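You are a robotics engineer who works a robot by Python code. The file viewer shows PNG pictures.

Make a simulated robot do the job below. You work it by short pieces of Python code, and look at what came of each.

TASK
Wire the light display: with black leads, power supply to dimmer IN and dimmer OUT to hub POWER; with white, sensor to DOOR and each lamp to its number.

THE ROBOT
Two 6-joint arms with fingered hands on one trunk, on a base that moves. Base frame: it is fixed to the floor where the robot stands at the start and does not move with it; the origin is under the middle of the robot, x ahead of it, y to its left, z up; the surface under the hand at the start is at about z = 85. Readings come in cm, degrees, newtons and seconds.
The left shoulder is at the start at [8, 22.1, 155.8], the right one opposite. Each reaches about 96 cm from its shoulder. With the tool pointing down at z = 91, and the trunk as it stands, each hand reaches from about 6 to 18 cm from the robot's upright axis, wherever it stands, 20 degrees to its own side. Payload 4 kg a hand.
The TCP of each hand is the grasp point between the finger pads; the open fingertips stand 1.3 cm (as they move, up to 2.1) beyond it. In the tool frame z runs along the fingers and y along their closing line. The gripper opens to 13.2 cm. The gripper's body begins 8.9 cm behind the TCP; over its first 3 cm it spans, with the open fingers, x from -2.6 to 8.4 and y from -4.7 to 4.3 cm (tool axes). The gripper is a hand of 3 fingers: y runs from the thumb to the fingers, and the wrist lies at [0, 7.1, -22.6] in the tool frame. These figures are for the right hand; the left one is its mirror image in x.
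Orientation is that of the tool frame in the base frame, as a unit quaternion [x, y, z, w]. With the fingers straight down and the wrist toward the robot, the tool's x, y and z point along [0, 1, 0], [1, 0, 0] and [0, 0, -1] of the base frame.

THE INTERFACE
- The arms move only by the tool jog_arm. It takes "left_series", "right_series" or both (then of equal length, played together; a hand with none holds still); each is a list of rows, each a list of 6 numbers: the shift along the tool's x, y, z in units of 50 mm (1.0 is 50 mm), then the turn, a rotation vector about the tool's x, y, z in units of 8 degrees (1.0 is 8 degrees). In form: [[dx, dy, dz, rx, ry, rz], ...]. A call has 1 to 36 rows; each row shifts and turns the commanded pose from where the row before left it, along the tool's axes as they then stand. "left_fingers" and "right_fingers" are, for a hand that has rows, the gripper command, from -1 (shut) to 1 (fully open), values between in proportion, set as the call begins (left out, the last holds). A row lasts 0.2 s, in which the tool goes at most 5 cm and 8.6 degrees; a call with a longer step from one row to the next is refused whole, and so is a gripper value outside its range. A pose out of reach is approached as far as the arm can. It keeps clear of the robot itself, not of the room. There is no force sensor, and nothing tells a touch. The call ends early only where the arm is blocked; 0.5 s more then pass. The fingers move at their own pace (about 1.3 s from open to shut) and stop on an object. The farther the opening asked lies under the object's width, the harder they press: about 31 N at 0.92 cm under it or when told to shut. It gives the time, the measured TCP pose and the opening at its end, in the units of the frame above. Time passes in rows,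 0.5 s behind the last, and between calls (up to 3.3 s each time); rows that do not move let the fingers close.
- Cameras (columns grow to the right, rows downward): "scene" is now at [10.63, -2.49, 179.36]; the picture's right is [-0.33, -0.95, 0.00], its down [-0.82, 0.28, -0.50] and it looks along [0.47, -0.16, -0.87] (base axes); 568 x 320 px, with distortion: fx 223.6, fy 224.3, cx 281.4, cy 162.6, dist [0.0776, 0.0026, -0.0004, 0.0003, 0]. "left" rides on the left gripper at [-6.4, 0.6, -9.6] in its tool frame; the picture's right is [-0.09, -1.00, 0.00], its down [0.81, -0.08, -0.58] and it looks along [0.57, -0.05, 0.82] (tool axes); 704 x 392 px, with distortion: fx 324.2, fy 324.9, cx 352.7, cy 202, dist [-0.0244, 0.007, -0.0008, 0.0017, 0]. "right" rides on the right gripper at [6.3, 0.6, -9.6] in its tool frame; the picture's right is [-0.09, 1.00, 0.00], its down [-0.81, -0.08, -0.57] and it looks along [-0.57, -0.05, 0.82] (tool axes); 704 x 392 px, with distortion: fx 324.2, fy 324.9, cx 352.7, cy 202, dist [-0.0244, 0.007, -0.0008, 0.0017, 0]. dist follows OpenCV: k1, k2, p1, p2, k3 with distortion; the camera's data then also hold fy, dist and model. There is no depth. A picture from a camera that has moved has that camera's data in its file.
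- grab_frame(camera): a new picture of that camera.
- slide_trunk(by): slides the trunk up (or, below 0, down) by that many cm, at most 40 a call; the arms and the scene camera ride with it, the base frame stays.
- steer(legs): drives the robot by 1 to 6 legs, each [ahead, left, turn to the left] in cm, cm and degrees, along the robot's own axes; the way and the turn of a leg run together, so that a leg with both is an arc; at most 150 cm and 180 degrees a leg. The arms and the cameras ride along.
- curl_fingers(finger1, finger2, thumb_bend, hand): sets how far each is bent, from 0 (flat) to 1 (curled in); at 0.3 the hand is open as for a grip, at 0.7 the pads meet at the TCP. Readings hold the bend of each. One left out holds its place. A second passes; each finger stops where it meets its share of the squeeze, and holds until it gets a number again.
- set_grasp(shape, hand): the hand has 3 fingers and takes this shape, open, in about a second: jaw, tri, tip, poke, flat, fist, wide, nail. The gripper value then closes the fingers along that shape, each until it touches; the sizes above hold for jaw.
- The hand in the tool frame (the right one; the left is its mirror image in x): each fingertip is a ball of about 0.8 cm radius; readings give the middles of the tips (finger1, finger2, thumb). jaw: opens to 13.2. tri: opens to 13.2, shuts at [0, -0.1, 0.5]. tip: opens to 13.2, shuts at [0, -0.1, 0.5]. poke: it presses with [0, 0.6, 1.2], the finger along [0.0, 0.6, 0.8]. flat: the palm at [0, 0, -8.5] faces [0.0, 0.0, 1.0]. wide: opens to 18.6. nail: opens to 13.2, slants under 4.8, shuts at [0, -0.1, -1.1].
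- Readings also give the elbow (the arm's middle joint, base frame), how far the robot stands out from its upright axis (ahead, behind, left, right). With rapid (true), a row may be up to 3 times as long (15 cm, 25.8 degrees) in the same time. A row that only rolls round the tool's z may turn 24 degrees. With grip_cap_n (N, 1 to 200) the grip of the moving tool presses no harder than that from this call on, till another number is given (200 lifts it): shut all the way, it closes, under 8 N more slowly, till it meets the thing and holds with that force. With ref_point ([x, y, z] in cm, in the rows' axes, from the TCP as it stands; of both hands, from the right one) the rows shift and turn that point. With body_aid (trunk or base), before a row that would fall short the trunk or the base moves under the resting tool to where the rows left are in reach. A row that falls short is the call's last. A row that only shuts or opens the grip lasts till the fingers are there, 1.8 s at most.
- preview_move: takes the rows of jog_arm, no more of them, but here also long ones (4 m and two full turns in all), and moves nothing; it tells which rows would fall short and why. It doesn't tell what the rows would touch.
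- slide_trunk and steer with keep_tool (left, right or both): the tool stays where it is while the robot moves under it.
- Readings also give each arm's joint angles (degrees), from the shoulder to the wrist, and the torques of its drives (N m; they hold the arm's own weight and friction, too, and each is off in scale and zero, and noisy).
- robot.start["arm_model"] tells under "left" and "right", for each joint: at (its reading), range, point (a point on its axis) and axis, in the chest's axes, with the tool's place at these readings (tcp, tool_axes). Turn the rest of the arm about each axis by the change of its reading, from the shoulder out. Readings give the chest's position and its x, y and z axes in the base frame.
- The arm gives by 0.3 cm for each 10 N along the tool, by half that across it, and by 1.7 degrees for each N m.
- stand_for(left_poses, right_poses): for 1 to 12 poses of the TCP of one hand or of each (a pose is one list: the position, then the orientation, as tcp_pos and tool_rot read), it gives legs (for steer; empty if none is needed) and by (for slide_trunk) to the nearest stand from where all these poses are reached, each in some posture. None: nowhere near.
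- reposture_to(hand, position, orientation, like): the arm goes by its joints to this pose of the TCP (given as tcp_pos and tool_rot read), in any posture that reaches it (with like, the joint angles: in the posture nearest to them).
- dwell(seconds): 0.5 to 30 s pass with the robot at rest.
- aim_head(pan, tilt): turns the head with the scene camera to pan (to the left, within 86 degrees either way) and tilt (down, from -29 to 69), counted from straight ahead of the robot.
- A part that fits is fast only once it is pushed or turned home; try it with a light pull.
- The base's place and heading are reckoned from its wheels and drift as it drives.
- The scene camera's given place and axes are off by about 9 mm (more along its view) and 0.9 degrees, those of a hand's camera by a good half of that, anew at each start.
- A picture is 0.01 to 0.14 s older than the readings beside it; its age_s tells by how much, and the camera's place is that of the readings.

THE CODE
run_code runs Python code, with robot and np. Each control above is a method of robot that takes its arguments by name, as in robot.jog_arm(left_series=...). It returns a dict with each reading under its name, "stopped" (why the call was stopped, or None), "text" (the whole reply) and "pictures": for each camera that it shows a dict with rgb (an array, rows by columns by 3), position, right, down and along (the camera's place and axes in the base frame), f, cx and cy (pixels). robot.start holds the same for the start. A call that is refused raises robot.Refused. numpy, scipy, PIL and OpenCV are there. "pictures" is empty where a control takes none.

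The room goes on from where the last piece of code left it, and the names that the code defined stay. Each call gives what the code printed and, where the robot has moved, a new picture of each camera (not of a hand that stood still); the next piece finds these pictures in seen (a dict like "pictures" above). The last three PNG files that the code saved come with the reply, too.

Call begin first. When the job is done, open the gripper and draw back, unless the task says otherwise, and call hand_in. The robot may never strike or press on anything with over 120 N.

Request:
begin()

```text
The code runs in /workdir/runs/start0.
time: 0.0
left_tcp_pos: [68.48, 3.01, 115.33]
left_tool_rot: [0.707, 0.707, 0.0, 0.0]
left_width: 13.18
left_shape: jaw
left_bend: [0.3, 0.3, 0.3]
left_fingertips: [[-1.26, 7.43, 0.58], [1.26, 7.38, 0.51], [-0.02, -7.55, 0.34]]
left_joint angles: [-15.8, 75.4, 0.0, 0.6, 11.1, -114.3, 16.9]
left_joint torques: [0.11, 25.49, -0.4, 5.53, 0.1, -0.36, 0.03]
left_elbow: [43.73, 12.1, 150.1]
right_tcp_pos: [60.1, -22.14, 94.31]
right_tool_rot: [0.708, 0.707, 0.0, 0.0]
right_width: 13.18
right_shape: jaw
right_bend: [0.3, 0.3, 0.3]
right_fingertips: [[1.2, 7.38, 0.5], [-1.23, 7.37, 0.5], [0.0, -7.53, 0.37]]
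right_joint angles: [0.0, 38.7, 0.0, 37.5, 0.0, -116.0, 0.0]
right_joint torques: [0.59, 17.63, 0.2, 7.59, 0.16, -0.34, -0.08]
right_elbow: [34.58, -22.25, 128.97]
trunk travel left (down, up): [-81.1, 2.9]
robot x, y, heading: [-0.09, -0.06, -0.1]
stands out: [81.6, 29.0, 30.8, 29.3]
chest position: [0.54, -0.04, 155.81]
chest axes: [[1.0, 0.0, -0.004], [0.0, 1.0, 0.0006], [0.004, -0.0006, 1.0]]
head pan, tilt: [-19.0, 59.9]
at 0 s; pictures: scene, right, left
```

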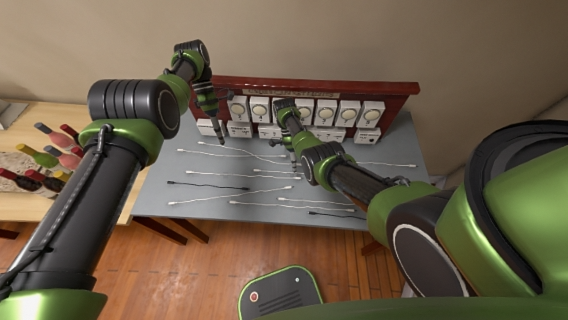

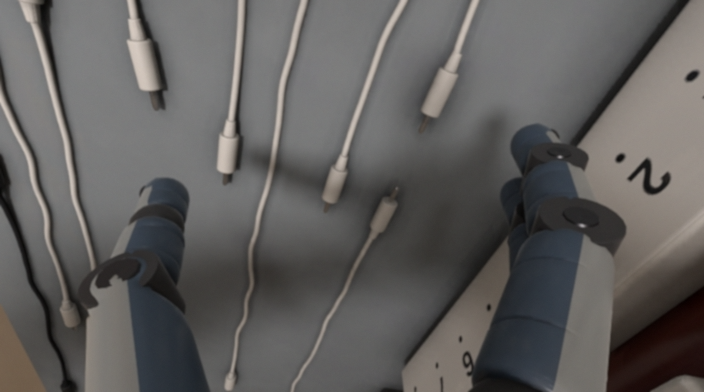

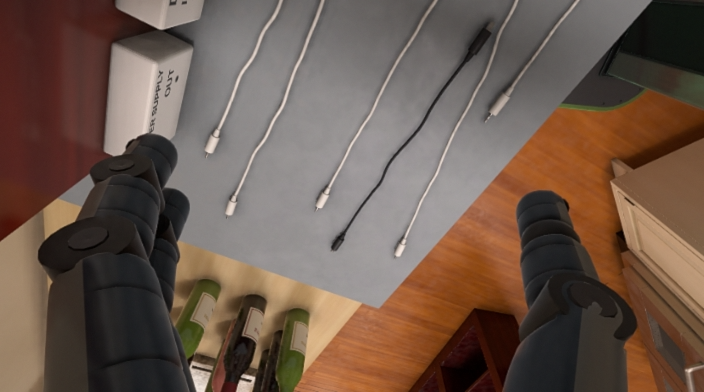

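```python
import numpy as np, cv2, json
from PIL import Image
print(robot.start.keys())
for k,v in robot.start.items():
    if k not in ('pictures','text'): print(k, v)
for c,p in robot.start['pictures'].items():
    print(c, {k:(v if k!='rgb' else v.shape) for k,v in p.items()})
im=robot.start['pictures']['scene']['rgb']
Image.fromarray(im[50:250,130:450]).resize((1600,1000),Image.LANCZOS).save('a.png')
```

```text
dict_keys(['stopped', 'text', 'time', 'left_tcp_pos', 'left_tool_rot', 'left_width', 'left_shape', 'left_bend', 'left_fingertips', 'left_joint angles', 'left_joint torques', 'left_elbow', 'right_tcp_pos', 'right_tool_rot', 'right_width', 'right_shape', 'right_bend', 'right_fingertips', 'right_joint angles', 'right_joint torques', 'right_elbow', 'trunk travel left (down, up)', 'robot x, y, heading', 'stands out', 'chest position', 'chest axes', 'head pan, tilt', 'pictures', 'arm_model'])
stopped None
time 0.0
left_tcp_pos [68.48, 3.01, 115.33]
left_tool_rot [0.707, 0.707, 0.0, 0.0]
left_width 13.18
left_shape jaw
left_bend [0.3, 0.3, 0.3]
left_fingertips [[-1.26, 7.43, 0.58], [1.26, 7.38, 0.51], [-0.02, -7.55, 0.34]]
left_joint angles [-15.8, 75.4, 0.0, 0.6, 11.1, -114.3, 16.9]
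left_joint torques [0.11, 25.49, -0.4, 5.53, 0.1, -0.36, 0.03]
left_elbow [43.73, 12.1, 150.1]
right_tcp_pos [60.1, -22.14, 94.31]
right_tool_rot [0.708, 0.707, 0.0, 0.0]
right_width 13.18
right_shape jaw
right_bend [0.3, 0.3, 0.3]
right_fingertips [[1.2, 7.38, 0.5], [-1.23, 7.37, 0.5], [0.0, -7.53, 0.37]]
right_joint angles [0.0, 38.7, 0.0, 37.5, 0.0, -116.0, 0.0]
right_joint torques [0.59, 17.63, 0.2, 7.59, 0.16, -0.34, -0.08]
right_elbow [34.58, -22.25, 128.97]
trunk travel left (down, up) [-81.1, 2.9]
robot x, y, heading [-0.09, -0.06, -0.1]
stands out [81.6, 29.0, 30.8, 29.3]
chest position [0.54, -0.04, 155.81]
chest axes [[1.0, 0.0, -0.004], [0.0, 1.0, 0.0006], [0.004, -0.0006, 1.0]]
head pan, tilt [-19.0, 59.9]
arm_model {'left': {'at': [-15.84, 75.4, 0.0, 0.62, 11.06, -114.26, 16.92], 'range': [[-107.0, 107.0], [-66.0, 124.0], [0.0, 0.0], [2.0, 147.0], [-164.0, 164.0], [-115.0, 115.0], [-172.0, 172.0]], 'point': [[7.34, 22.18, 10.39], [7.38, 22.17, 0.03], [17.87, 19.2, -2.76], [43.23, 12.01, -5.6], [52.59, 9.35, -11.89], [74.33, 3.19, -17.41], [69.88, 3.18, -22.82]], 'axis': [[-0.004, 0.0006, 1.0], [-0.2729, -0.962, -0.0005], [0.0, 0.0, 0.0], [-0.2729, -0.962, -0.0005], [-0.9345, 0.265, 0.2376], [-0.224, -0.9567, 0.1859], [0.6362, 0.0009, 0.7715]], 'slides': [False, False, False, False, False, False, False], 'tcp': [67.45, 3.17, -40.04], 'tool_axes': [[-0.0005, 1.0, -0.0007], [1.0, 0.0005, 0.0086], [0.0086, -0.0007, -1.0]]}, 'right': {'at': [0.0, 38.66, 0.0, 37.5, 0.01, -116.02, -0.01], 'range': [[-107.0, 107.0], [-66.0, 124.0], [0.0, 0.0], [2.0, 147.0], [-164.0, 164.0], [-115.0, 115.0], [-172.0, 172.0]], 'point': [[7.34, -21.99, 10.42], [7.38, -21.99, 0.06], [14.44, -22.0, -8.7], [33.88, -22.01, -26.75], [43.62, -22.01, -33.01], [66.22, -22.02, -38.49], [61.76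, -22.02, -43.88]], 'axis': [[0.004, -0.0006, -1.0], [-0.0001, -1.0, 0.0006], [0.0, 0.0, 0.0], [-0.0001, -1.0, 0.0006], [0.9719, -0.0002, -0.2354], [-0.0001, -1.0, 0.0005], [-0.6378, -0.0003, -0.7702]], 'slides': [False, False, False, False, False, False, False], 'tcp': [59.3, -22.03, -61.09], 'tool_axes': [[0.0, 1.0, -0.0004], [1.0, 0.0, 0.0065], [0.0065, -0.0004, -1.0]]}}
scene {'position': array([ 10.63,  -2.49, 179.36]), 'right': array([-3.255e-01, -9.455e-01,  7.000e-04]), 'down': array([-0.8201,  0.2819, -0.4979]), 'along': array([ 0.4705, -0.1627, -0.8673]), 'f': 223.6, 'cx': 281.4, 'cy': 162.6, 'fy': 224.3, 'dist': array([ 0.0776,  0.0026, -0.0004,  0.0003,  0.    ]), 'model': 'radial', 'age_s': 0.04, 'rgb': (320, 568, 3)}
right {'position': array([ 60.59, -15.7 , 103.77]), 'right': array([ 0.9957, -0.093 , -0.0017]), 'down': array([-0.0752, -0.8154,  0.5741]), 'along': array([-0.0548, -0.5714, -0.8188]), 'f': 324.2, 'cx': 352.7, 'cy': 202.0, 'fy': 324.9, 'dist': array([-0.0244,  0.007 , -0.0008,  0.0017,  0.    ]), 'model': 'radial', 'age_s': 0.014, 'rgb': (392, 704, 3)}
left {'position': array([ 69.08,  -3.17, 124.9 ]), 'right': array([-9.955e-01, -9.390e-02, -6.000e-04]), 'down': array([-0.077 ,  0.8133,  0.5768]), 'along': array([-0.0537,  0.5744, -0.8168]), 'f': 324.2, 'cx': 352.7, 'cy': 202.0, 'fy': 324.9, 'dist': array([-0.0244,  0.007 , -0.0008,  0.0017,  0.    ]), 'model': 'radial', 'age_s': 0.036, 'rgb': (392, 704, 3)}
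at 0 s; pictures: a.png
```

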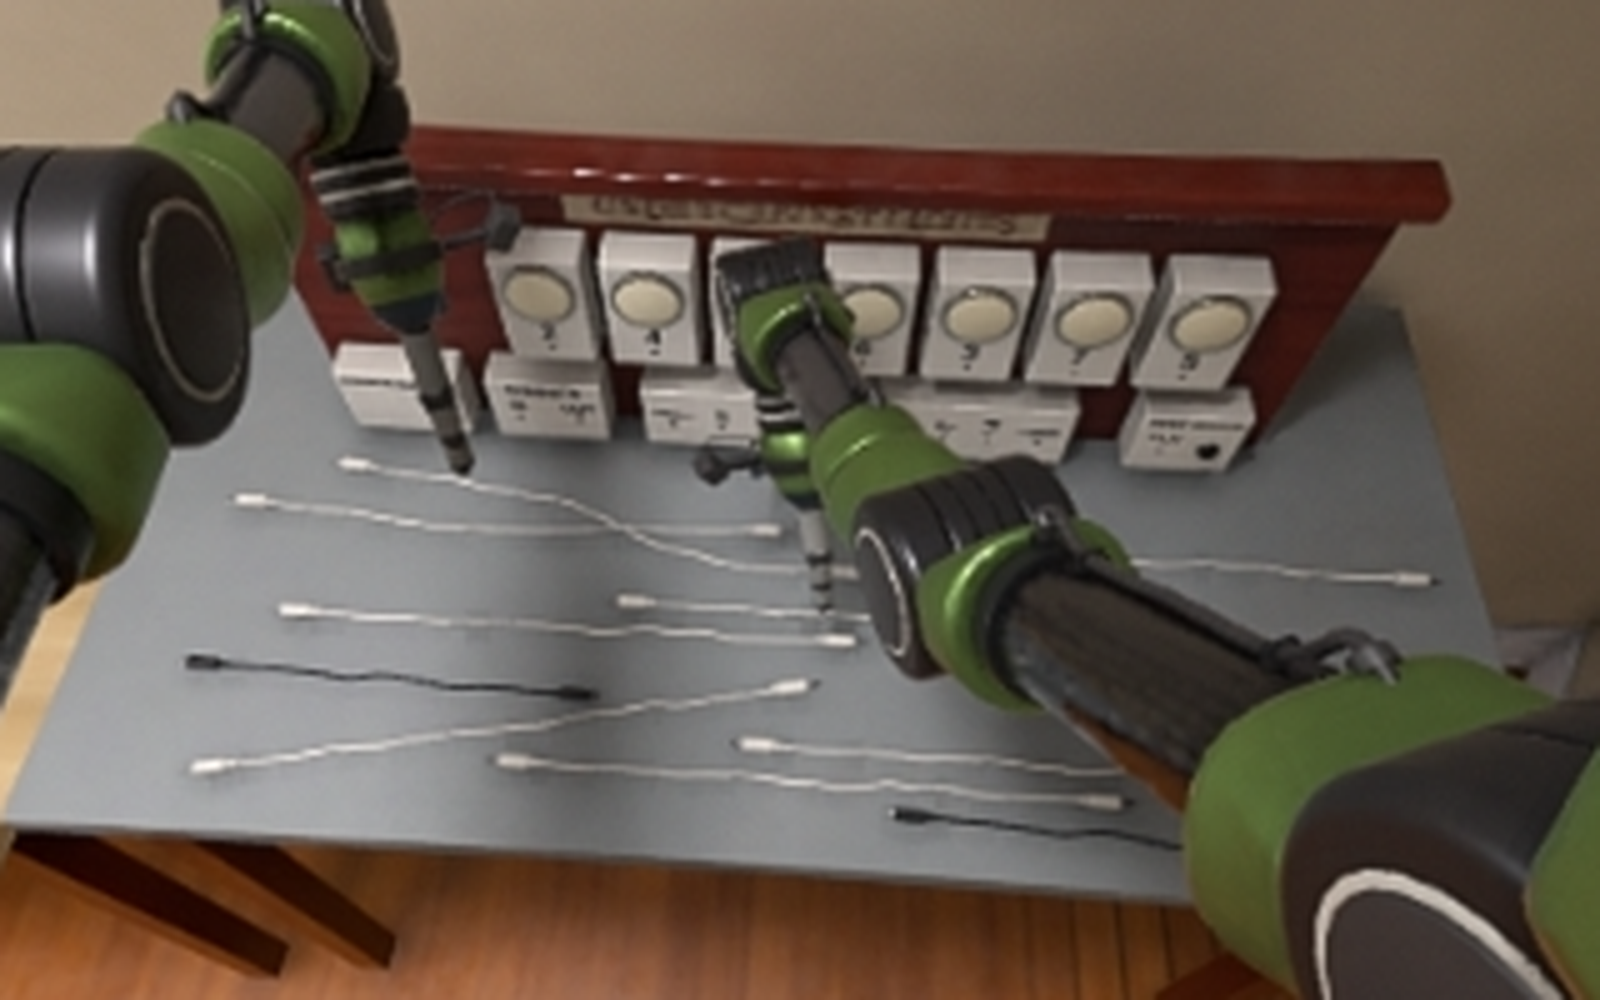

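```python
from scipy.spatial.transform import Rotation as Rot
np.set_printoptions(precision=2,suppress=True,linewidth=160)
S={'r':robot.start}
def upd(r):
    S['r']={**S['r'],**{k:v for k,v in r.items() if k!='pictures'}}
    if r.get('stopped'): print('STOPPED:',r['stopped'])
    return r
def pose(h):
    r=S['r']; return np.array(r[h+'_tcp_pos'],float), Rot.from_quat(r[h+'_tool_rot']).as_matrix()
def Kof(p): return np.array([[p['f'],0,p['cx']],[0,p.get('fy',p['f']),p['cy']],[0,0,1.]])
def Rc(p): 
    M=np.array([p['right'],p['down'],p['along']],float).T
    u,s,vt=np.linalg.svd(M); return u@vt
def ray(p,uv):
    uv=np.array(uv,float).reshape(-1,1,2)
    n=cv2.undistortPoints(uv,Kof(p),np.array(p['dist'],float)).reshape(-1,2)
    d=np.c_[n,np.ones(len(n))]@Rc(p).T
    return d/np.linalg.norm(d,axis=1,keepdims=True)
def onz(p,uv,z):
    d=ray(p,uv); o=np.array(p['position'])
    return o+d*((z-o[2])/d[:,2])[:,None]
def onplane(p,uv,p0,n):
    d=ray(p,uv); o=np.array(p['position'])
    return o+d*(((np.array(p0)-o)@n)/(d@n))[:,None]
def proj(p,X):
    X=np.array(X,float).reshape(-1,3)
    Xc=(X-np.array(p['position']))@Rc(p)
    uv,_=cv2.projectPoints(Xc,np.zeros(3),np.zeros(3),Kof(p),np.array(p['dist'],float))
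    return uv.reshape(-1,2)
def tri(obs):
    A=np.zeros((3,3));b=np.zeros(3)
    for p,uv in obs:
        d=ray(p,uv)[0];M=np.eye(3)-np.outer(d,d);A+=M;b+=M@np.array(p['position'])
    X=np.linalg.solve(A,b)
    return X,[np.round(proj(p,X)[0]-uv,1) for p,uv in obs]
sc=robot.start['pictures']['scene']
f=lambda x,y:(130+x/5-0.4,50+y/5-0.4)
for n,q in dict(frontL=(0,825),frontR=(1180,897),backR=(1398,310),rightE=(1495,640),leftE=(100,570),ps_l=(360,428),sens_r=(1225,473),hubL=(645,442),hubR=(1058,464)).items():
    print(n,onz(sc,f(*q),85))
print(robot.start['text'])
```

```text
frontL [[58.83 47.57 85.  ]]
frontR [[ 21.01 -42.64  85.  ]]
backR [[ 69.34 -96.03  85.  ]]
rightE [[ 32.65 -80.89  85.  ]]
leftE [[81.57 38.96 85.  ]]
ps_l [[90.64 13.54 85.  ]]
sens_r [[ 56.63 -68.02  85.  ]]
hubL [[ 79.52 -13.78  85.  ]]
hubR [[ 63.11 -52.87  85.  ]]
time: 0.0
left_tcp_pos: [68.48, 3.01, 115.33]
left_tool_rot: [0.707, 0.707, 0.0, 0.0]
left_width: 13.18
left_shape: jaw
left_bend: [0.3, 0.3, 0.3]
left_fingertips: [[-1.26, 7.43, 0.58], [1.26, 7.38, 0.51], [-0.02, -7.55, 0.34]]
left_joint angles: [-15.8, 75.4, 0.0, 0.6, 11.1, -114.3, 16.9]
left_joint torques: [0.11, 25.49, -0.4, 5.53, 0.1, -0.36, 0.03]
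left_elbow: [43.73, 12.1, 150.1]
right_tcp_pos: [60.1, -22.14, 94.31]
right_tool_rot: [0.708, 0.707, 0.0, 0.0]
right_width: 13.18
right_shape: jaw
right_bend: [0.3, 0.3, 0.3]
right_fingertips: [[1.2, 7.38, 0.5], [-1.23, 7.37, 0.5], [0.0, -7.53, 0.37]]
right_joint angles: [0.0, 38.7, 0.0, 37.5, 0.0, -116.0, 0.0]
right_joint torques: [0.59, 17.63, 0.2, 7.59, 0.16, -0.34, -0.08]
right_elbow: [34.58, -22.25, 128.97]
trunk travel left (down, up): [-81.1, 2.9]
robot x, y, heading: [-0.09, -0.06, -0.1]
stands out: [81.6, 29.0, 30.8, 29.3]
chest position: [0.54, -0.04, 155.81]
chest axes: [[1.0, 0.0, -0.004], [0.0, 1.0, 0.0006], [0.004, -0.0006, 1.0]]
head pan, tilt: [-19.0, 59.9]
at 0 s; pictures: none, as the robot has not moved
```

```python
from scipy.optimize import least_squares
AM=robot.start['arm_model']
def fk_chest(h,q,allpts=False):
    m=AM[h]; R=np.eye(3); t=np.zeros(3); pts=[]
    for i in range(7):
        a=np.array(m['axis'][i],float); p=np.array(m['point'][i],float)
        pts.append(R@p+t)
        if np.linalg.norm(a)<0.5: continue
        a/=np.linalg.norm(a)
        Ri=Rot.from_rotvec(a*np.radians(q[i]-m['at'][i])).as_matrix()
        t=R@(p-Ri@p)+t; R=R@Ri
    T=np.array(m['tool_axes'],float).T
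    u,s,vt=np.linalg.svd(T);T=u@vt
    if allpts: return R@np.array(m['tcp'])+t, R@T, np.array(pts)
    return R@np.array(m['tcp'])+t, R@T
def chest():
    r=S['r']; return np.array(r['chest position'],float), np.array(r['chest axes'],float).T
def fk(h,q,ch=None):
    c,C=ch or chest(); p,R=fk_chest(h,q); return c+C@p, C@R
for h in ('left','right'):
    p,R=fk(h,S['r'][h+'_joint angles']); print(p,pose(h)[0],Rot.from_matrix(R).as_quat())
    print(fk_chest(h,[0]*7,True))
print([m for m in dir(robot) if not m.startswith('_')])
import time
```

```text
[ 67.81   3.18 115.5 ] [ 68.48   3.01 115.33] [0.71 0.71 0.   0.  ]
(array([ 16.85,  22.12, -93.47]), array([[-0.  ,  0.76,  0.65],
       [ 1.  ,  0.  , -0.  ],
       [-0.  ,  0.65, -0.76]]), array([[  7.34,  22.18,  10.39],
       [  7.38,  22.17,   0.03],
       [  7.43,  22.17, -11.22],
       [ 11.33,  22.15, -37.45],
       [  7.57,  22.14, -48.41],
       [  7.67,  22.13, -71.67],
       [  7.71,  22.12, -78.67]]))
[ 59.65 -22.04  94.5 ] [ 60.1  -22.14  94.31] [0.71 0.71 0.   0.  ]
(array([ 16.83, -22.05, -93.42]), array([[ 0.  ,  0.76,  0.65],
       [ 1.  ,  0.  , -0.  ],
       [-0.  ,  0.65, -0.76]]), array([[  7.34, -21.99,  10.42],
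       [  7.38, -21.99,   0.06],
       [  7.42, -22.  , -11.19],
       [ 11.32, -22.01, -37.43],
       [  7.58, -22.02, -48.38],
       [  7.66, -22.03, -71.64],
       [  7.69, -22.04, -78.63]]))
['Refused', 'start']
at 0 s; pictures: none, as the robot has not moved
```

```python
JI=[0,1,3,4,5,6]
def ik1(h,p,R,q0,ch=None):
    ch=ch or chest(); rg=np.array(AM[h]['range'],float)[JI]
    def full(x):
        q=np.zeros(7);q[JI]=x;return q
    def res(x):
        pp,RR=fk(h,full(x),ch)
        return np.r_[pp-p,20*Rot.from_matrix(R.T@RR).as_rotvec()]
    x0=np.clip(np.array(q0,float)[JI],rg[:,0]+.01,rg[:,1]-.01)
    s=least_squares(res,x0,bounds=(rg[:,0],rg[:,1]),max_nfev=60)
    return full(s.x),np.linalg.norm(s.fun)
def ikall(h,p,R,ch=None):
    out=[]
    for r5 in (-120,-40,40,120):
      for r6 in (-60,60):
        for r7 in (-100,100):
            q,e=ik1(h,p,R,[0,20,0,70,r5,r6,r7],ch)
            if e<0.05 and not any(np.abs(q-o).max()<2 for o in out): out.append(q)
    return out
TH=np.radians(-22.6)
RP=Rot.from_euler('z',TH).as_matrix()   # panel frame -> base frame
def B(p): return RP@np.array(p,float)
def P(p): return np.array(p,float)@RP
def Rz(d): return Rot.from_euler('z',d,degrees=True).as_matrix()
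def ori(h,tilt,yaw=0,cam='behind'):
    # plug axis along +u turned by yaw; tool z tilted from straight down toward plug tip. returns in PANEL frame
    t=np.radians(tilt); z=np.array([np.sin(t),0,-np.cos(t)]); back=np.array([-np.cos(t),0,-np.sin(t)])
    s=(1 if h=='right' else -1)*(1 if cam=='behind' else -1)
    x=s*back; y=np.cross(z,x)
    return Rz(yaw)@np.array([x,y,z]).T
ch0=(np.array([0.5,0,150.]),np.eye(3))
t0=time.time()
for cam,tilt in (('behind',30),('ahead',55)):
  for name,p,yaw in (('ins hub',(76,0,89),0),('ins lamp',(76,-20,101),0),('pick L-pointing',(55,0,86),90),('pick R-pointing',(55,-20,86),-90),('pick R-pointing',(55,-50,86),-90),('pick back',(60,-20,86),180)):
    print(cam,name,p,[np.round(q).astype(int).tolist() for q in ikall('right',np.array(p,float),ori('right',tilt,yaw,cam),ch0)])
print(time.time()-t0)
```

```text
behind ins hub (76, 0, 89) []
behind ins lamp (76, -20, 101) [[-9, 32, 0, 65, -45, -79, -68], [-9, 32, 0, 65, 135, 79, 112]]
behind pick L-pointing (55, 0, 86) [[-15, 6, 0, 77, 19, -38, -164], [-15, 6, 0, 77, -161, 38, 16]]
behind pick R-pointing (55, -20, 86) [[-14, 38, 0, 28, -14, -113, 25]]
behind pick R-pointing (55, -50, 86) [[17, 46, 0, 12, -34, -94, 3]]
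behind pick back (60, -20, 86) []
ahead ins hub (76, 0, 89) [[-17, 30, 0, 34, -99, 26, -159], [-17, 30, 0, 34, 81, -26, 21]]
ahead ins lamp (76, -20, 101) [[6, 18, 0, 75, -124, 58, -133], [6, 18, 0, 75, 56, -58, 47]]
ahead pick L-pointing (55, 0, 86) []
ahead pick R-pointing (55, -20, 86) [[-27, 17, 0, 51, -71, -65, -142], [-27, 17, 0, 51, 109, 64, 38]]
ahead pick R-pointing (55, -50, 86) [[13, 10, 0, 61, -71, -29, -163], [13, 10, 0, 61, 109, 29, 17]]
ahead pick back (60, -20, 86) []
15.813623189926147
at 0 s; pictures: none, as the robot has not moved
```

```python
def rows_to(p0,R0,p1,R1,step=3.0,astep=7.0,nmin=1):
    rv=Rot.from_matrix(R0.T@R1).as_rotvec()
    n=int(max(nmin,np.ceil(np.linalg.norm(p1-p0)/step-1e-9),np.ceil(np.degrees(np.linalg.norm(rv))/astep-1e-9)))
    rows=[];R=R0.copy();dp=(p1-p0)/n;dR=Rot.from_rotvec(rv/n).as_matrix()
    for i in range(n):
        rows.append([float(x) for x in np.r_[R.T@dp/5,np.degrees(rv/n)/8]]); R=R@dR
    return rows
def path_rows(h,wps,step=3.0,astep=7.0):
    p0,R0=pose(h);rows=[]
    for p1,R1 in wps:
        p1=np.array(p1,float); R1=R0 if R1 is None else R1
        rows+=rows_to(p0,R0,p1,R1,step,astep);p0,R0=p1,R1
    return rows
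def prev(h,wps,**k):
    r=robot.preview_move(**{h+'_series':path_rows(h,wps,**k)[:36]}); print(r['text']); return r
def go(h,wps,step=3.0,astep=7.0,fing=None,quiet=False,**kw):
    rows=path_rows(h,wps,step,astep)
    while rows:
        a={h+'_series':rows[:36]};rows=rows[36:]
        if fing is not None: a[h+'_fingers']=fing
        r=upd(robot.jog_arm(**a,**kw))
        if r.get('stopped'): break
    p,R=pose(h)
    Rt=[w[1] for w in wps if w[1] is not None]
    ea=np.degrees(Rot.from_matrix(Rt[-1].T@R).magnitude()) if Rt else 0
    if not quiet: print(h,'at P',P(p),'err',P(p-np.array(wps[-1][0])),'ang %.1f'%ea,'w',r[h+'_width'],'q',r[h+'_joint angles'])
    return r
p,R=pose('right');print(P(p))
wps=[(p+[0,0,4],Rz(10)@R),(B([62,0,104]),RP@ori('right',35,0))]
r=prev('right',wps)
print(ikall('right',*wps[-1]))
```

```text
[63.99  2.66 94.31]
right hand would fall short: row 1, 2, 3, 4, 5, 6, 7, 8, 9, 10, 11, 12 (row 1: joint 5 at its end (1 is at the shoulder); short by 2.0 cm and 5.0 degrees; another posture of the arm reaches the last pose; with body_aid the robot looks for a place from which the rows are in reach)
right fingertips at the last pose, as now bent (base frame): [[59.2, -16.7, 103.0], [61.0, -17.4, 104.4], [54.3, -30.8, 103.8]]
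[array([-13.61,   4.98,   0.  ,  97.49, -52.03, -99.22, -51.19]), array([-13.59,   4.99,   0.  ,  97.47, 127.98,  99.19, 128.8 ])]
at 0 s; pictures: scene
```

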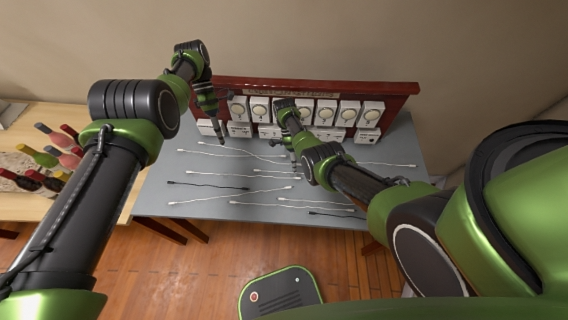

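```python
def qnow(h): return np.array(S['r'][h+'_joint angles'],float)
def jwps(h,q1,n=None,q0=None,ch=None):
    first=q0 is None
    q0=qnow(h) if q0 is None else q0
    n=n or int(max(2,np.ceil(np.abs(q1-q0).max()/5)))
    off=pose(h)[0]-fk(h,qnow(h))[0]
    out=[]
    for s in np.linspace(0,1,n+1)[1:]:
        p,R=fk(h,q0+(q1-q0)*s,ch); out.append((p+off,R))
    return out
q1=np.array([-13.61,4.98,0,97.49,-52.03,-99.22,-51.19])
w=jwps('right',q1)
print(np.array([P(x[0]) for x in w]))
r=prev('right',w,step=4.5,astep=8.4)
```

```text
[[ 64.49   2.78  93.93]
 [ 64.88   2.87  93.78]
 [ 65.16   2.92  93.85]
 [ 65.33   2.93  94.15]
 [ 65.39   2.88  94.67]
 [ 65.32   2.77  95.39]
 [ 65.13   2.57  96.31]
 [ 64.83   2.28  97.44]
 [ 64.4    1.9   98.75]
 [ 63.87   1.41 100.26]
 [ 63.22   0.8  101.94]
 [ 62.46   0.08 103.81]]
every row is in reach
right fingertips at the last pose, as now bent (base frame): [[59.6, -16.8, 102.8], [61.4, -17.5, 104.2], [54.8, -30.9, 103.6]]
at 0 s; pictures: scene
```

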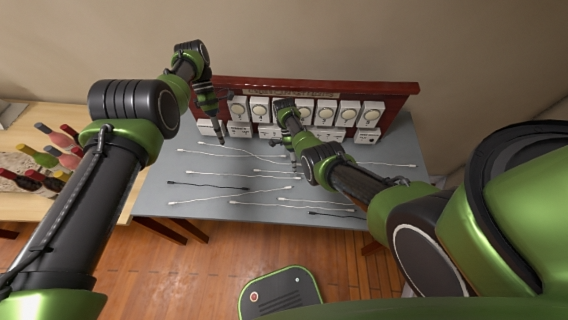

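```python
r=go('right',w,step=4.5,astep=8.4)
print(r['pictures'].keys())
print(S['r']['chest position'],S['r']['stands out'])
```

```text
right at P [ 62.22   0.04 103.74] err [-0.24 -0.03 -0.07] ang 0.3 w 13.18 q [-13.8, 4.6, 0.0, 97.8, -52.1, -99.1, -51.1]
dict_keys([])
[0.46, -0.07, 155.82] [81.7, 29.0, 30.9, 32.3]
at 3 s; pictures: scene, right
```

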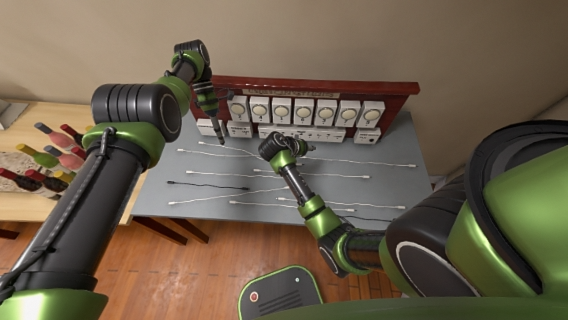

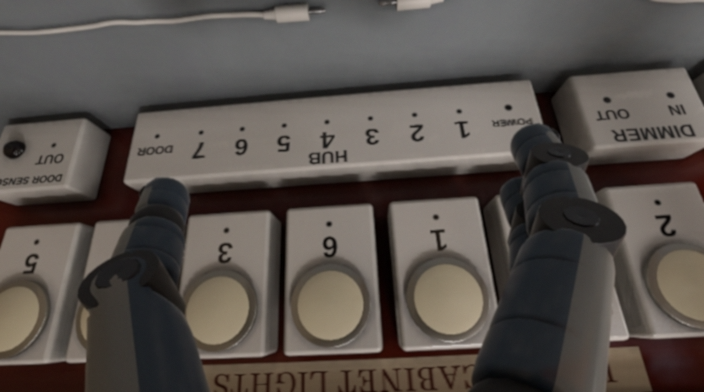

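```python
PICS={}
def grab(c,name=None):
    r=upd(robot.grab_frame(camera=c)); p=dict(r['pictures'][c])
    p['state']={k:v for k,v in S['r'].items() if k not in('pictures','text','arm_model')}
    if name: PICS[name]=p
    return p
def show(p,fn,box=None,sc=2,rot=False,marks=None,gain=1.0):
    im=p['rgb']
    if box is None: box=(0,0,im.shape[1],im.shape[0])
    x0,y0,x1,y1=[int(round(b)) for b in box]
    c=Image.fromarray(im).crop((x0,y0,x1,y1)).resize((int((x1-x0)*sc),int((y1-y0)*sc)),Image.BICUBIC)
    a=np.clip(np.array(c).astype(float)*gain,0,255).astype(np.uint8).copy()
    if marks is not None:
        for m in np.array(marks).reshape(-1,2):
            x,y=(m[0]-x0+.5)*sc-.5,(m[1]-y0+.5)*sc-.5
            if abs(x)<1e4 and abs(y)<1e4: cv2.drawMarker(a,(int(round(x)),int(round(y))),(255,0,0),cv2.MARKER_CROSS,9,1)
    if rot: a=a[::-1,::-1].copy()
    if fn: Image.fromarray(a).save(fn)
    return a
p=grab('right','r1'); show(p,'a.png',sc=2,gain=1.3)
for sh in ('tri','tip','nail'):
    r=upd(robot.set_grasp(shape=sh,hand='right')); print(sh,r['right_fingertips'],r['right_width'],r['right_bend'])
    for f in (-0.65,-0.85):
        r=upd(robot.jog_arm(right_series=[[0]*6],right_fingers=f)); print('  ',f,r['right_fingertips'],r['right_width'],r['right_bend'])
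    PICS[sh]=grab('right')
Image.fromarray(np.vstack([show(PICS[s],None,sc=1.3,gain=1.3) for s in ('tri','tip','nail')])).save('b.png')
```

```text
tri [[1.2, 7.38, 0.5], [-1.23, 7.37, 0.5], [0.0, -7.53, 0.37]] 13.18 [0.3, 0.3, 0.3]
   -0.65 [[1.21, 1.97, 0.43], [-1.23, 2.08, 0.56], [0.02, -1.96, 0.38]] 2.39 [0.63, 0.63, 0.63]
   -0.85 [[1.16, 1.27, 0.56], [-1.23, 1.21, 0.49], [0.03, -1.22, 0.33]] 0.87 [0.67, 0.67, 0.67]
tip [[1.18, 7.2, 0.61], [-1.21, 7.26, 0.58], [-0.05, -7.47, 0.49]] 13.11 [0.31, 0.31, 0.3]
   -0.65 [[1.18, 1.92, 0.52], [-1.22, 1.92, 0.57], [0.0, -2.0, 0.41]] 2.31 [0.63, 0.63, 0.63]
   -0.85 [[1.27, 1.27, 0.48], [-1.27, 1.28, 0.47], [0.0, -1.31, 0.45]] 0.91 [0.67, 0.67, 0.67]
nail [[1.2, 7.17, 0.62], [-1.24, 7.25, 0.57], [-0.04, -7.3, 0.46]] 13.17 [0.31, 0.3, 0.3]
   -0.65 [[1.19, 2.01, -1.02], [-1.14, 1.98, -1.0], [0.07, -1.94, -1.19]] 2.26 [0.68, 0.68, 0.48]
   -0.85 [[1.2, 1.2, -1.11], [-1.19, 1.31, -1.11], [-0.02, -1.23, -1.23]] 1.0 [0.73, 0.72, 0.54]
at 18 s; pictures: scene, right, a.png, b.png
```

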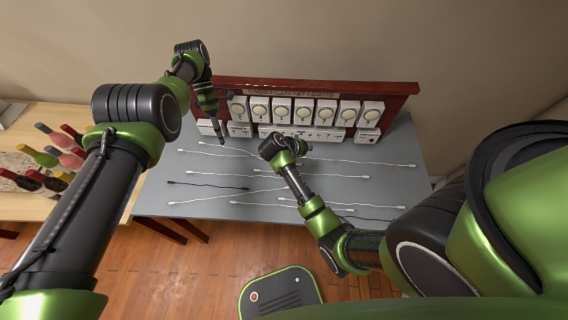

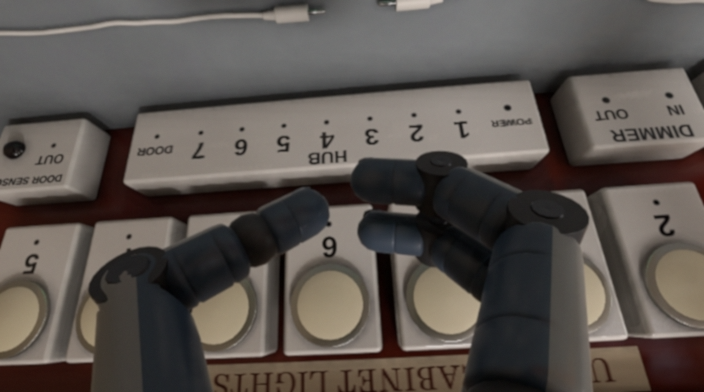

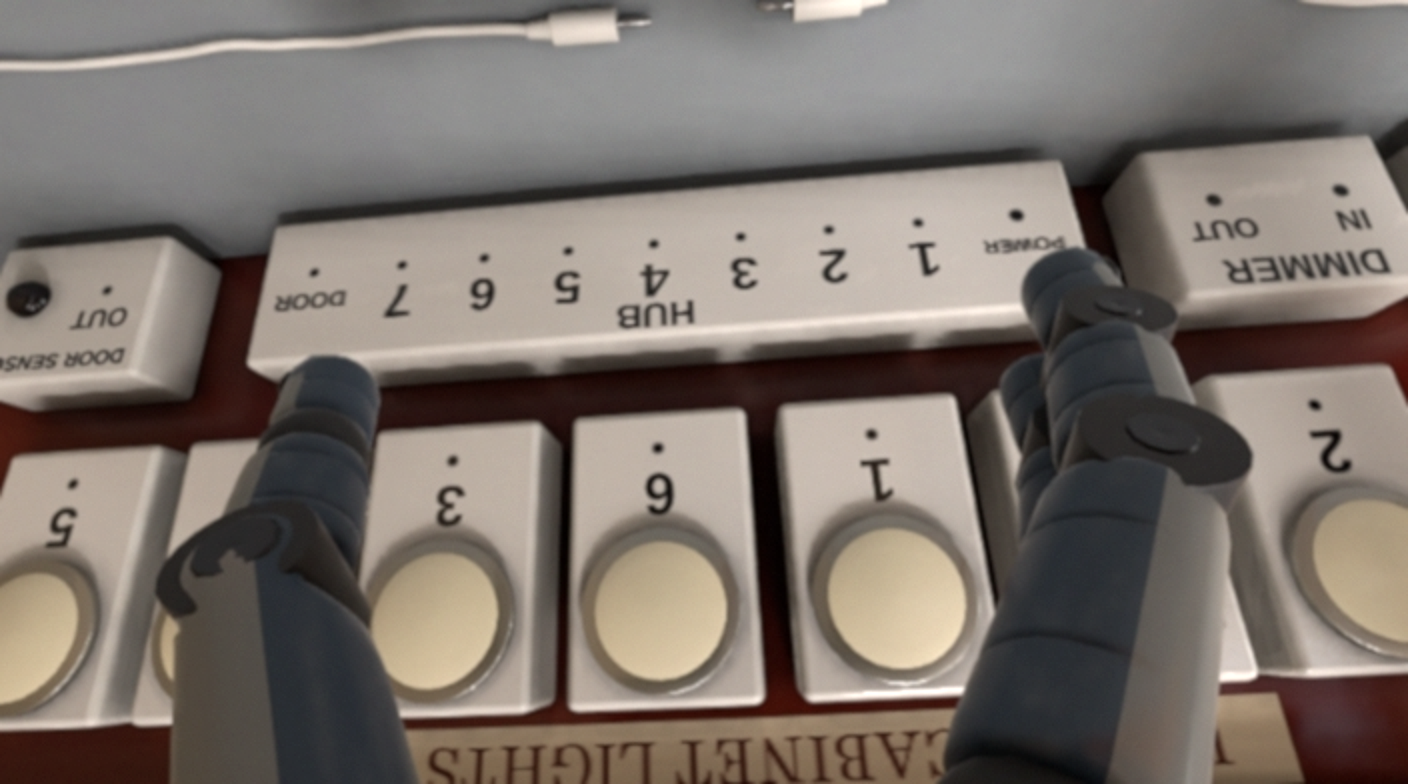

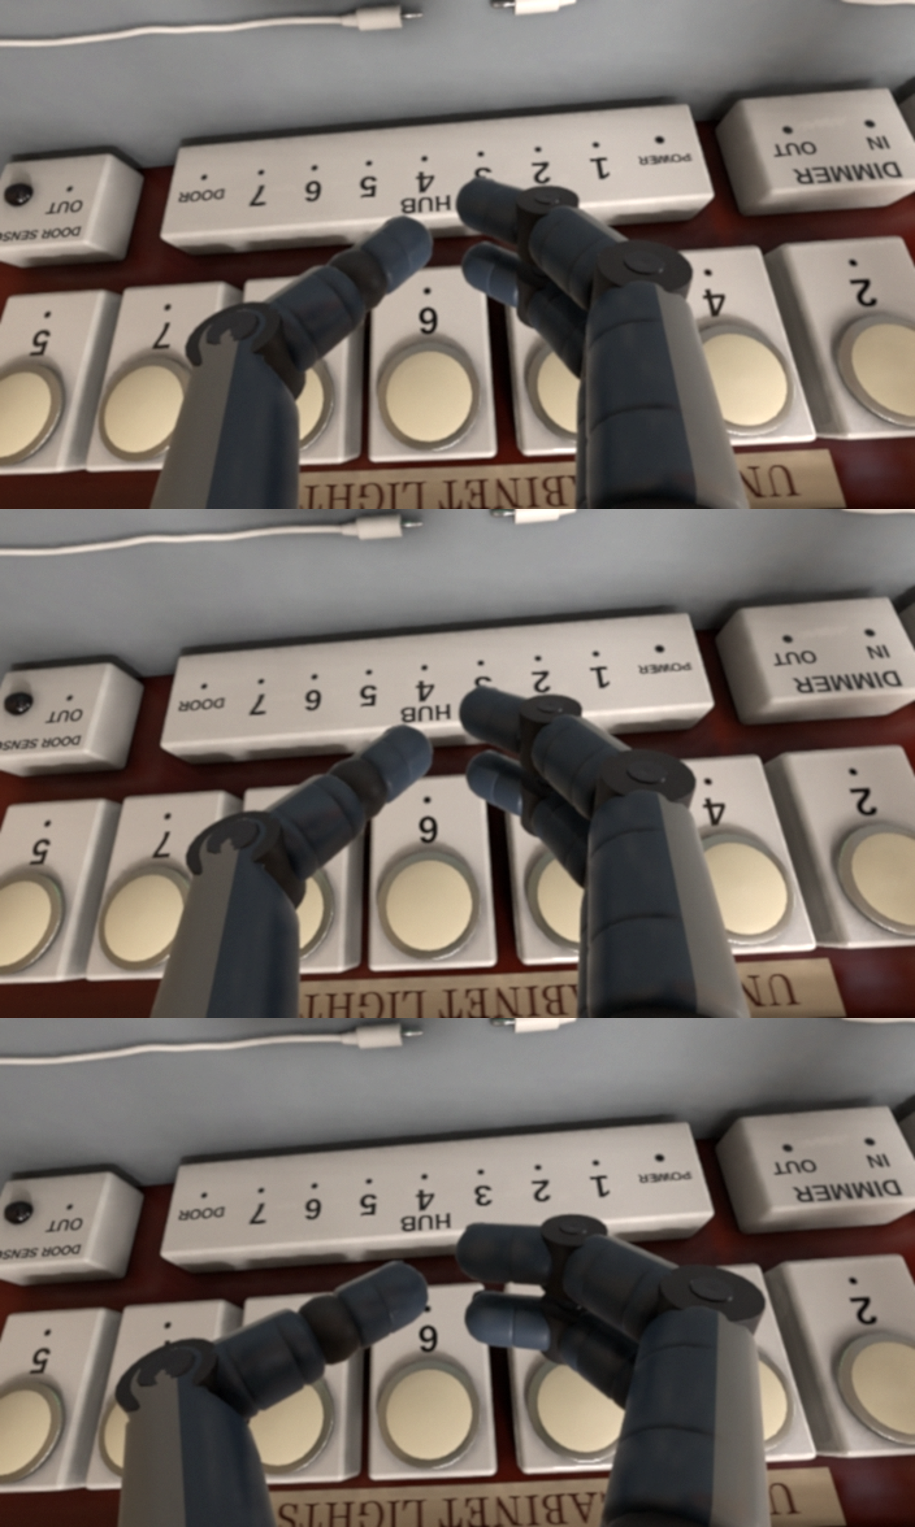

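```python
p=robot.start['pictures']['right']
show(p,'a.png',box=(100,0,480,240),sc=4,gain=1.2)
```

```text
at 18 s; pictures: a.png
```

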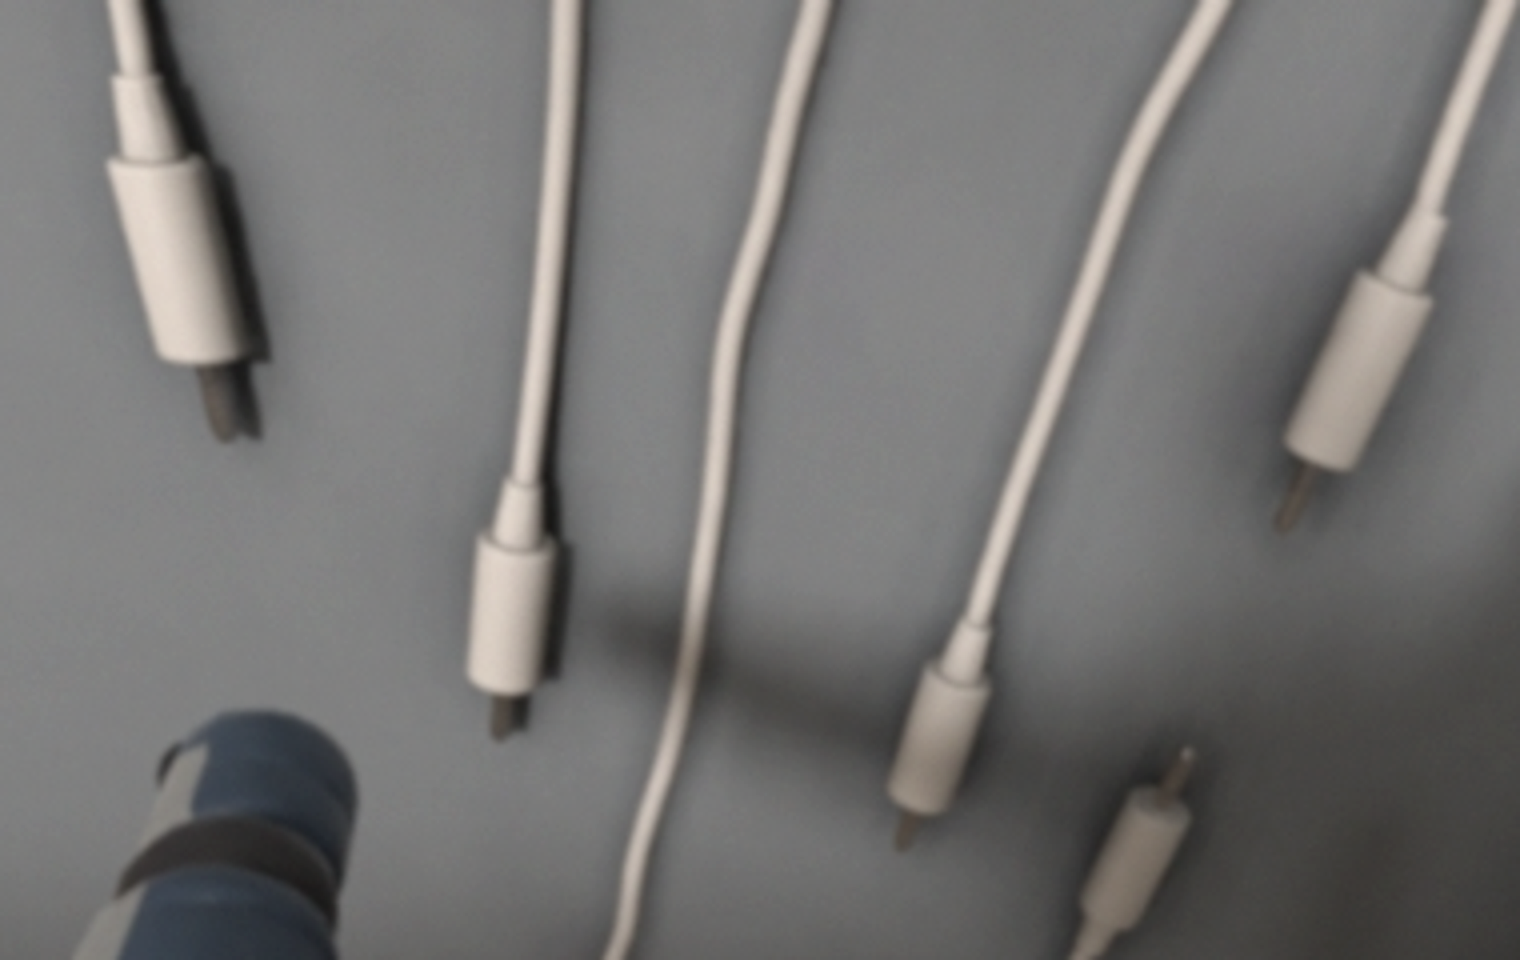

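```python
def un(box,sc): return lambda x,y:(box[0]+(x+.5)/sc-.5, box[1]+(y+.5)/sc-.5)
f=un((100,0),4)
for pts in ([(132,76),(155,158),(204,352),(226,442),(108,160),(203,156)],[(1433,212),(1398,280),(1320,452),(1282,535),(1362,268),(1434,293)],[(523,482),(517,538),(505,680),(500,742),(478,538),(556,538)]):
    X=P(onz(p,[f(*q) for q in pts],85.6)); print(X[:4].tolist(), np.linalg.norm(np.diff(X,axis=0),axis=1))
```

```text
[[51.967470367195176, 3.9448860576882896, 85.6], [52.18966933010976, 3.046719981606321, 85.6], [52.701233619670184, 0.6505762081195431, 85.6], [52.95589792307548, -0.6038081879581634, 85.6]] [0.93 2.45 1.28 3.71 1.26]
[[68.12358305317304, 7.266540068812146, 85.6], [68.07401726908476, 6.368370947961402, 85.6], [68.07991438492543, 3.904501503878308, 85.6], [68.07816393042275, 2.575913860599566, 85.6]] [0.9  2.46 1.33 3.82 1.06]
[[57.15330582214224, 0.05246531098181879, 85.6], [57.14676540196157, -0.8617504138574305, 85.6], [57.17490701984021, -3.395551628140155, 85.6], [57.19069009959172, -4.618649322066412, 85.6]] [0.91 2.53 1.22 3.63 1.18]
at 18 s; pictures: none, as the robot has not moved
```

```python
w=jwps('left',np.array([-5,2,0,102,-52.1,-99.1,-51.1]))
print(np.array([P(x[0]) for x in w]))
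r=prev('left',w,step=4.5,astep=8.4)
print(onz(sc,[(300,266),(245,290),(318,280)],25),onz(sc,[(300,266),(245,290),(318,280)],40))
```

```text
[[ 62.62  30.57 113.45]
 [ 63.01  32.01 111.68]
 [ 63.21  33.43 110.03]
 [ 63.21  34.82 108.5 ]
 [ 63.01  36.18 107.11]
 [ 62.62  37.5  105.85]
 [ 62.04  38.79 104.72]
 [ 61.26  40.02 103.75]
 [ 60.3   41.21 102.92]
 [ 59.16  42.34 102.24]
 [ 57.84  43.42 101.72]
 [ 56.36  44.44 101.36]
 [ 54.7   45.4  101.16]
 [ 52.89  46.29 101.13]
 [ 50.93  47.12 101.27]
 [ 48.83  47.89 101.58]
 [ 46.59  48.58 102.07]
 [ 44.22  49.21 102.74]
 [ 41.74  49.76 103.59]
 [ 39.16  50.24 104.62]]
left hand would fall short: row 6, 7, 8, 9, 10, 11, 12, 13, 14, 15, 16, 17, 18, 19, 20 (row 6: joint 3 at its end (1 is at the shoulder); short by 1.9 cm and 4.0 degrees; another posture of the arm reaches the last pose; with body_aid the robot looks for a place from which the rows are in reach)
left fingertips at the last pose, as now bent (base frame): [[58.3, 24.8, 103.6], [59.9, 25.8, 105.0], [51.3, 38.0, 104.1]]
[[ 20.77 -18.32  25.  ]
 [ 19.8   16.91  25.  ]
 [ 10.41 -25.82  25.  ]] [[ 19.79 -16.78  40.  ]
 [ 18.91  15.03  40.  ]
 [ 10.44 -23.55  40.  ]]
at 18 s; pictures: scene
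```

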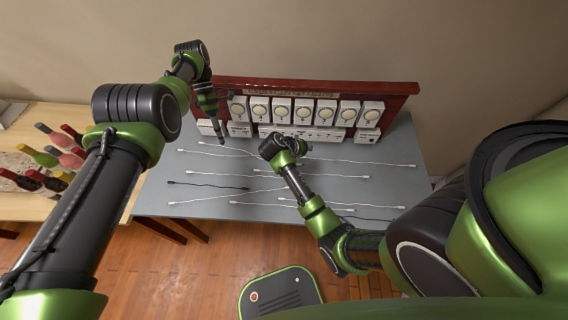

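```python
def repost(h,q):
    p,R=fk(h,q)
    r=upd(robot.reposture_to(hand=h,position=[float(x) for x in p],orientation=[float(x) for x in Rot.from_matrix(R).as_quat()],like=[float(x) for x in q]))
    print(h,P(pose(h)[0]),r[h+'_joint angles'],r['chest position']); return r
q=np.array([-5,5,0,105,-52.1,-99.1,-51.1]); print(P(fk('left',q)[0]))
r=repost('left',q)
```

```text
[ 41.57  51.03 109.54]
left [ 41.55  51.11 109.56] [-5.0, 4.5, 0.0, 105.9, -52.1, -99.3, -51.3] [0.24, -0.07, 155.77]
at 22 s; pictures: scene, left
```

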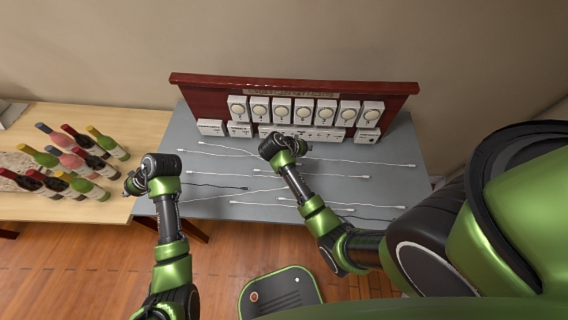

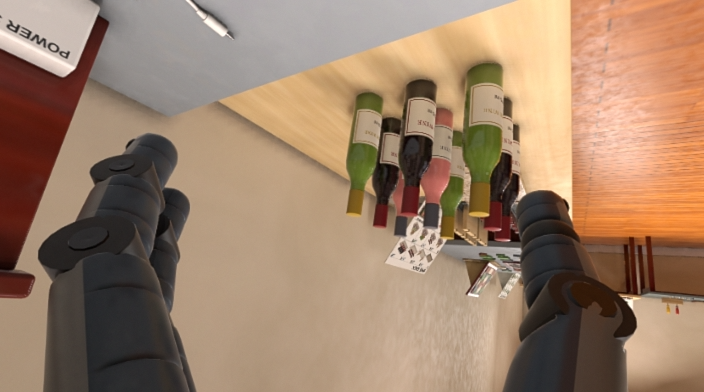

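```python
r=upd(robot.steer(legs=[[0,0,-22.6]])); print(r['robot x, y, heading'],P(r['chest position']),r['stands out'])
r=upd(robot.aim_head(pan=0,tilt=52))
print(P(pose('left')[0]),P(pose('right')[0]))
p=grab('scene','s2'); show(p,'a.png',box=(120,40,460,260),sc=4.5)
```

```text
[-0.1, -0.34, -23.4] [  0.4   -0.03 155.84] [64.2, 29.0, 39.3, 30.7]
[ 58.38  30.39 109.54] [ 57.06 -24.38 103.67]
at 25 s; pictures: scene, right, left, a.png
```

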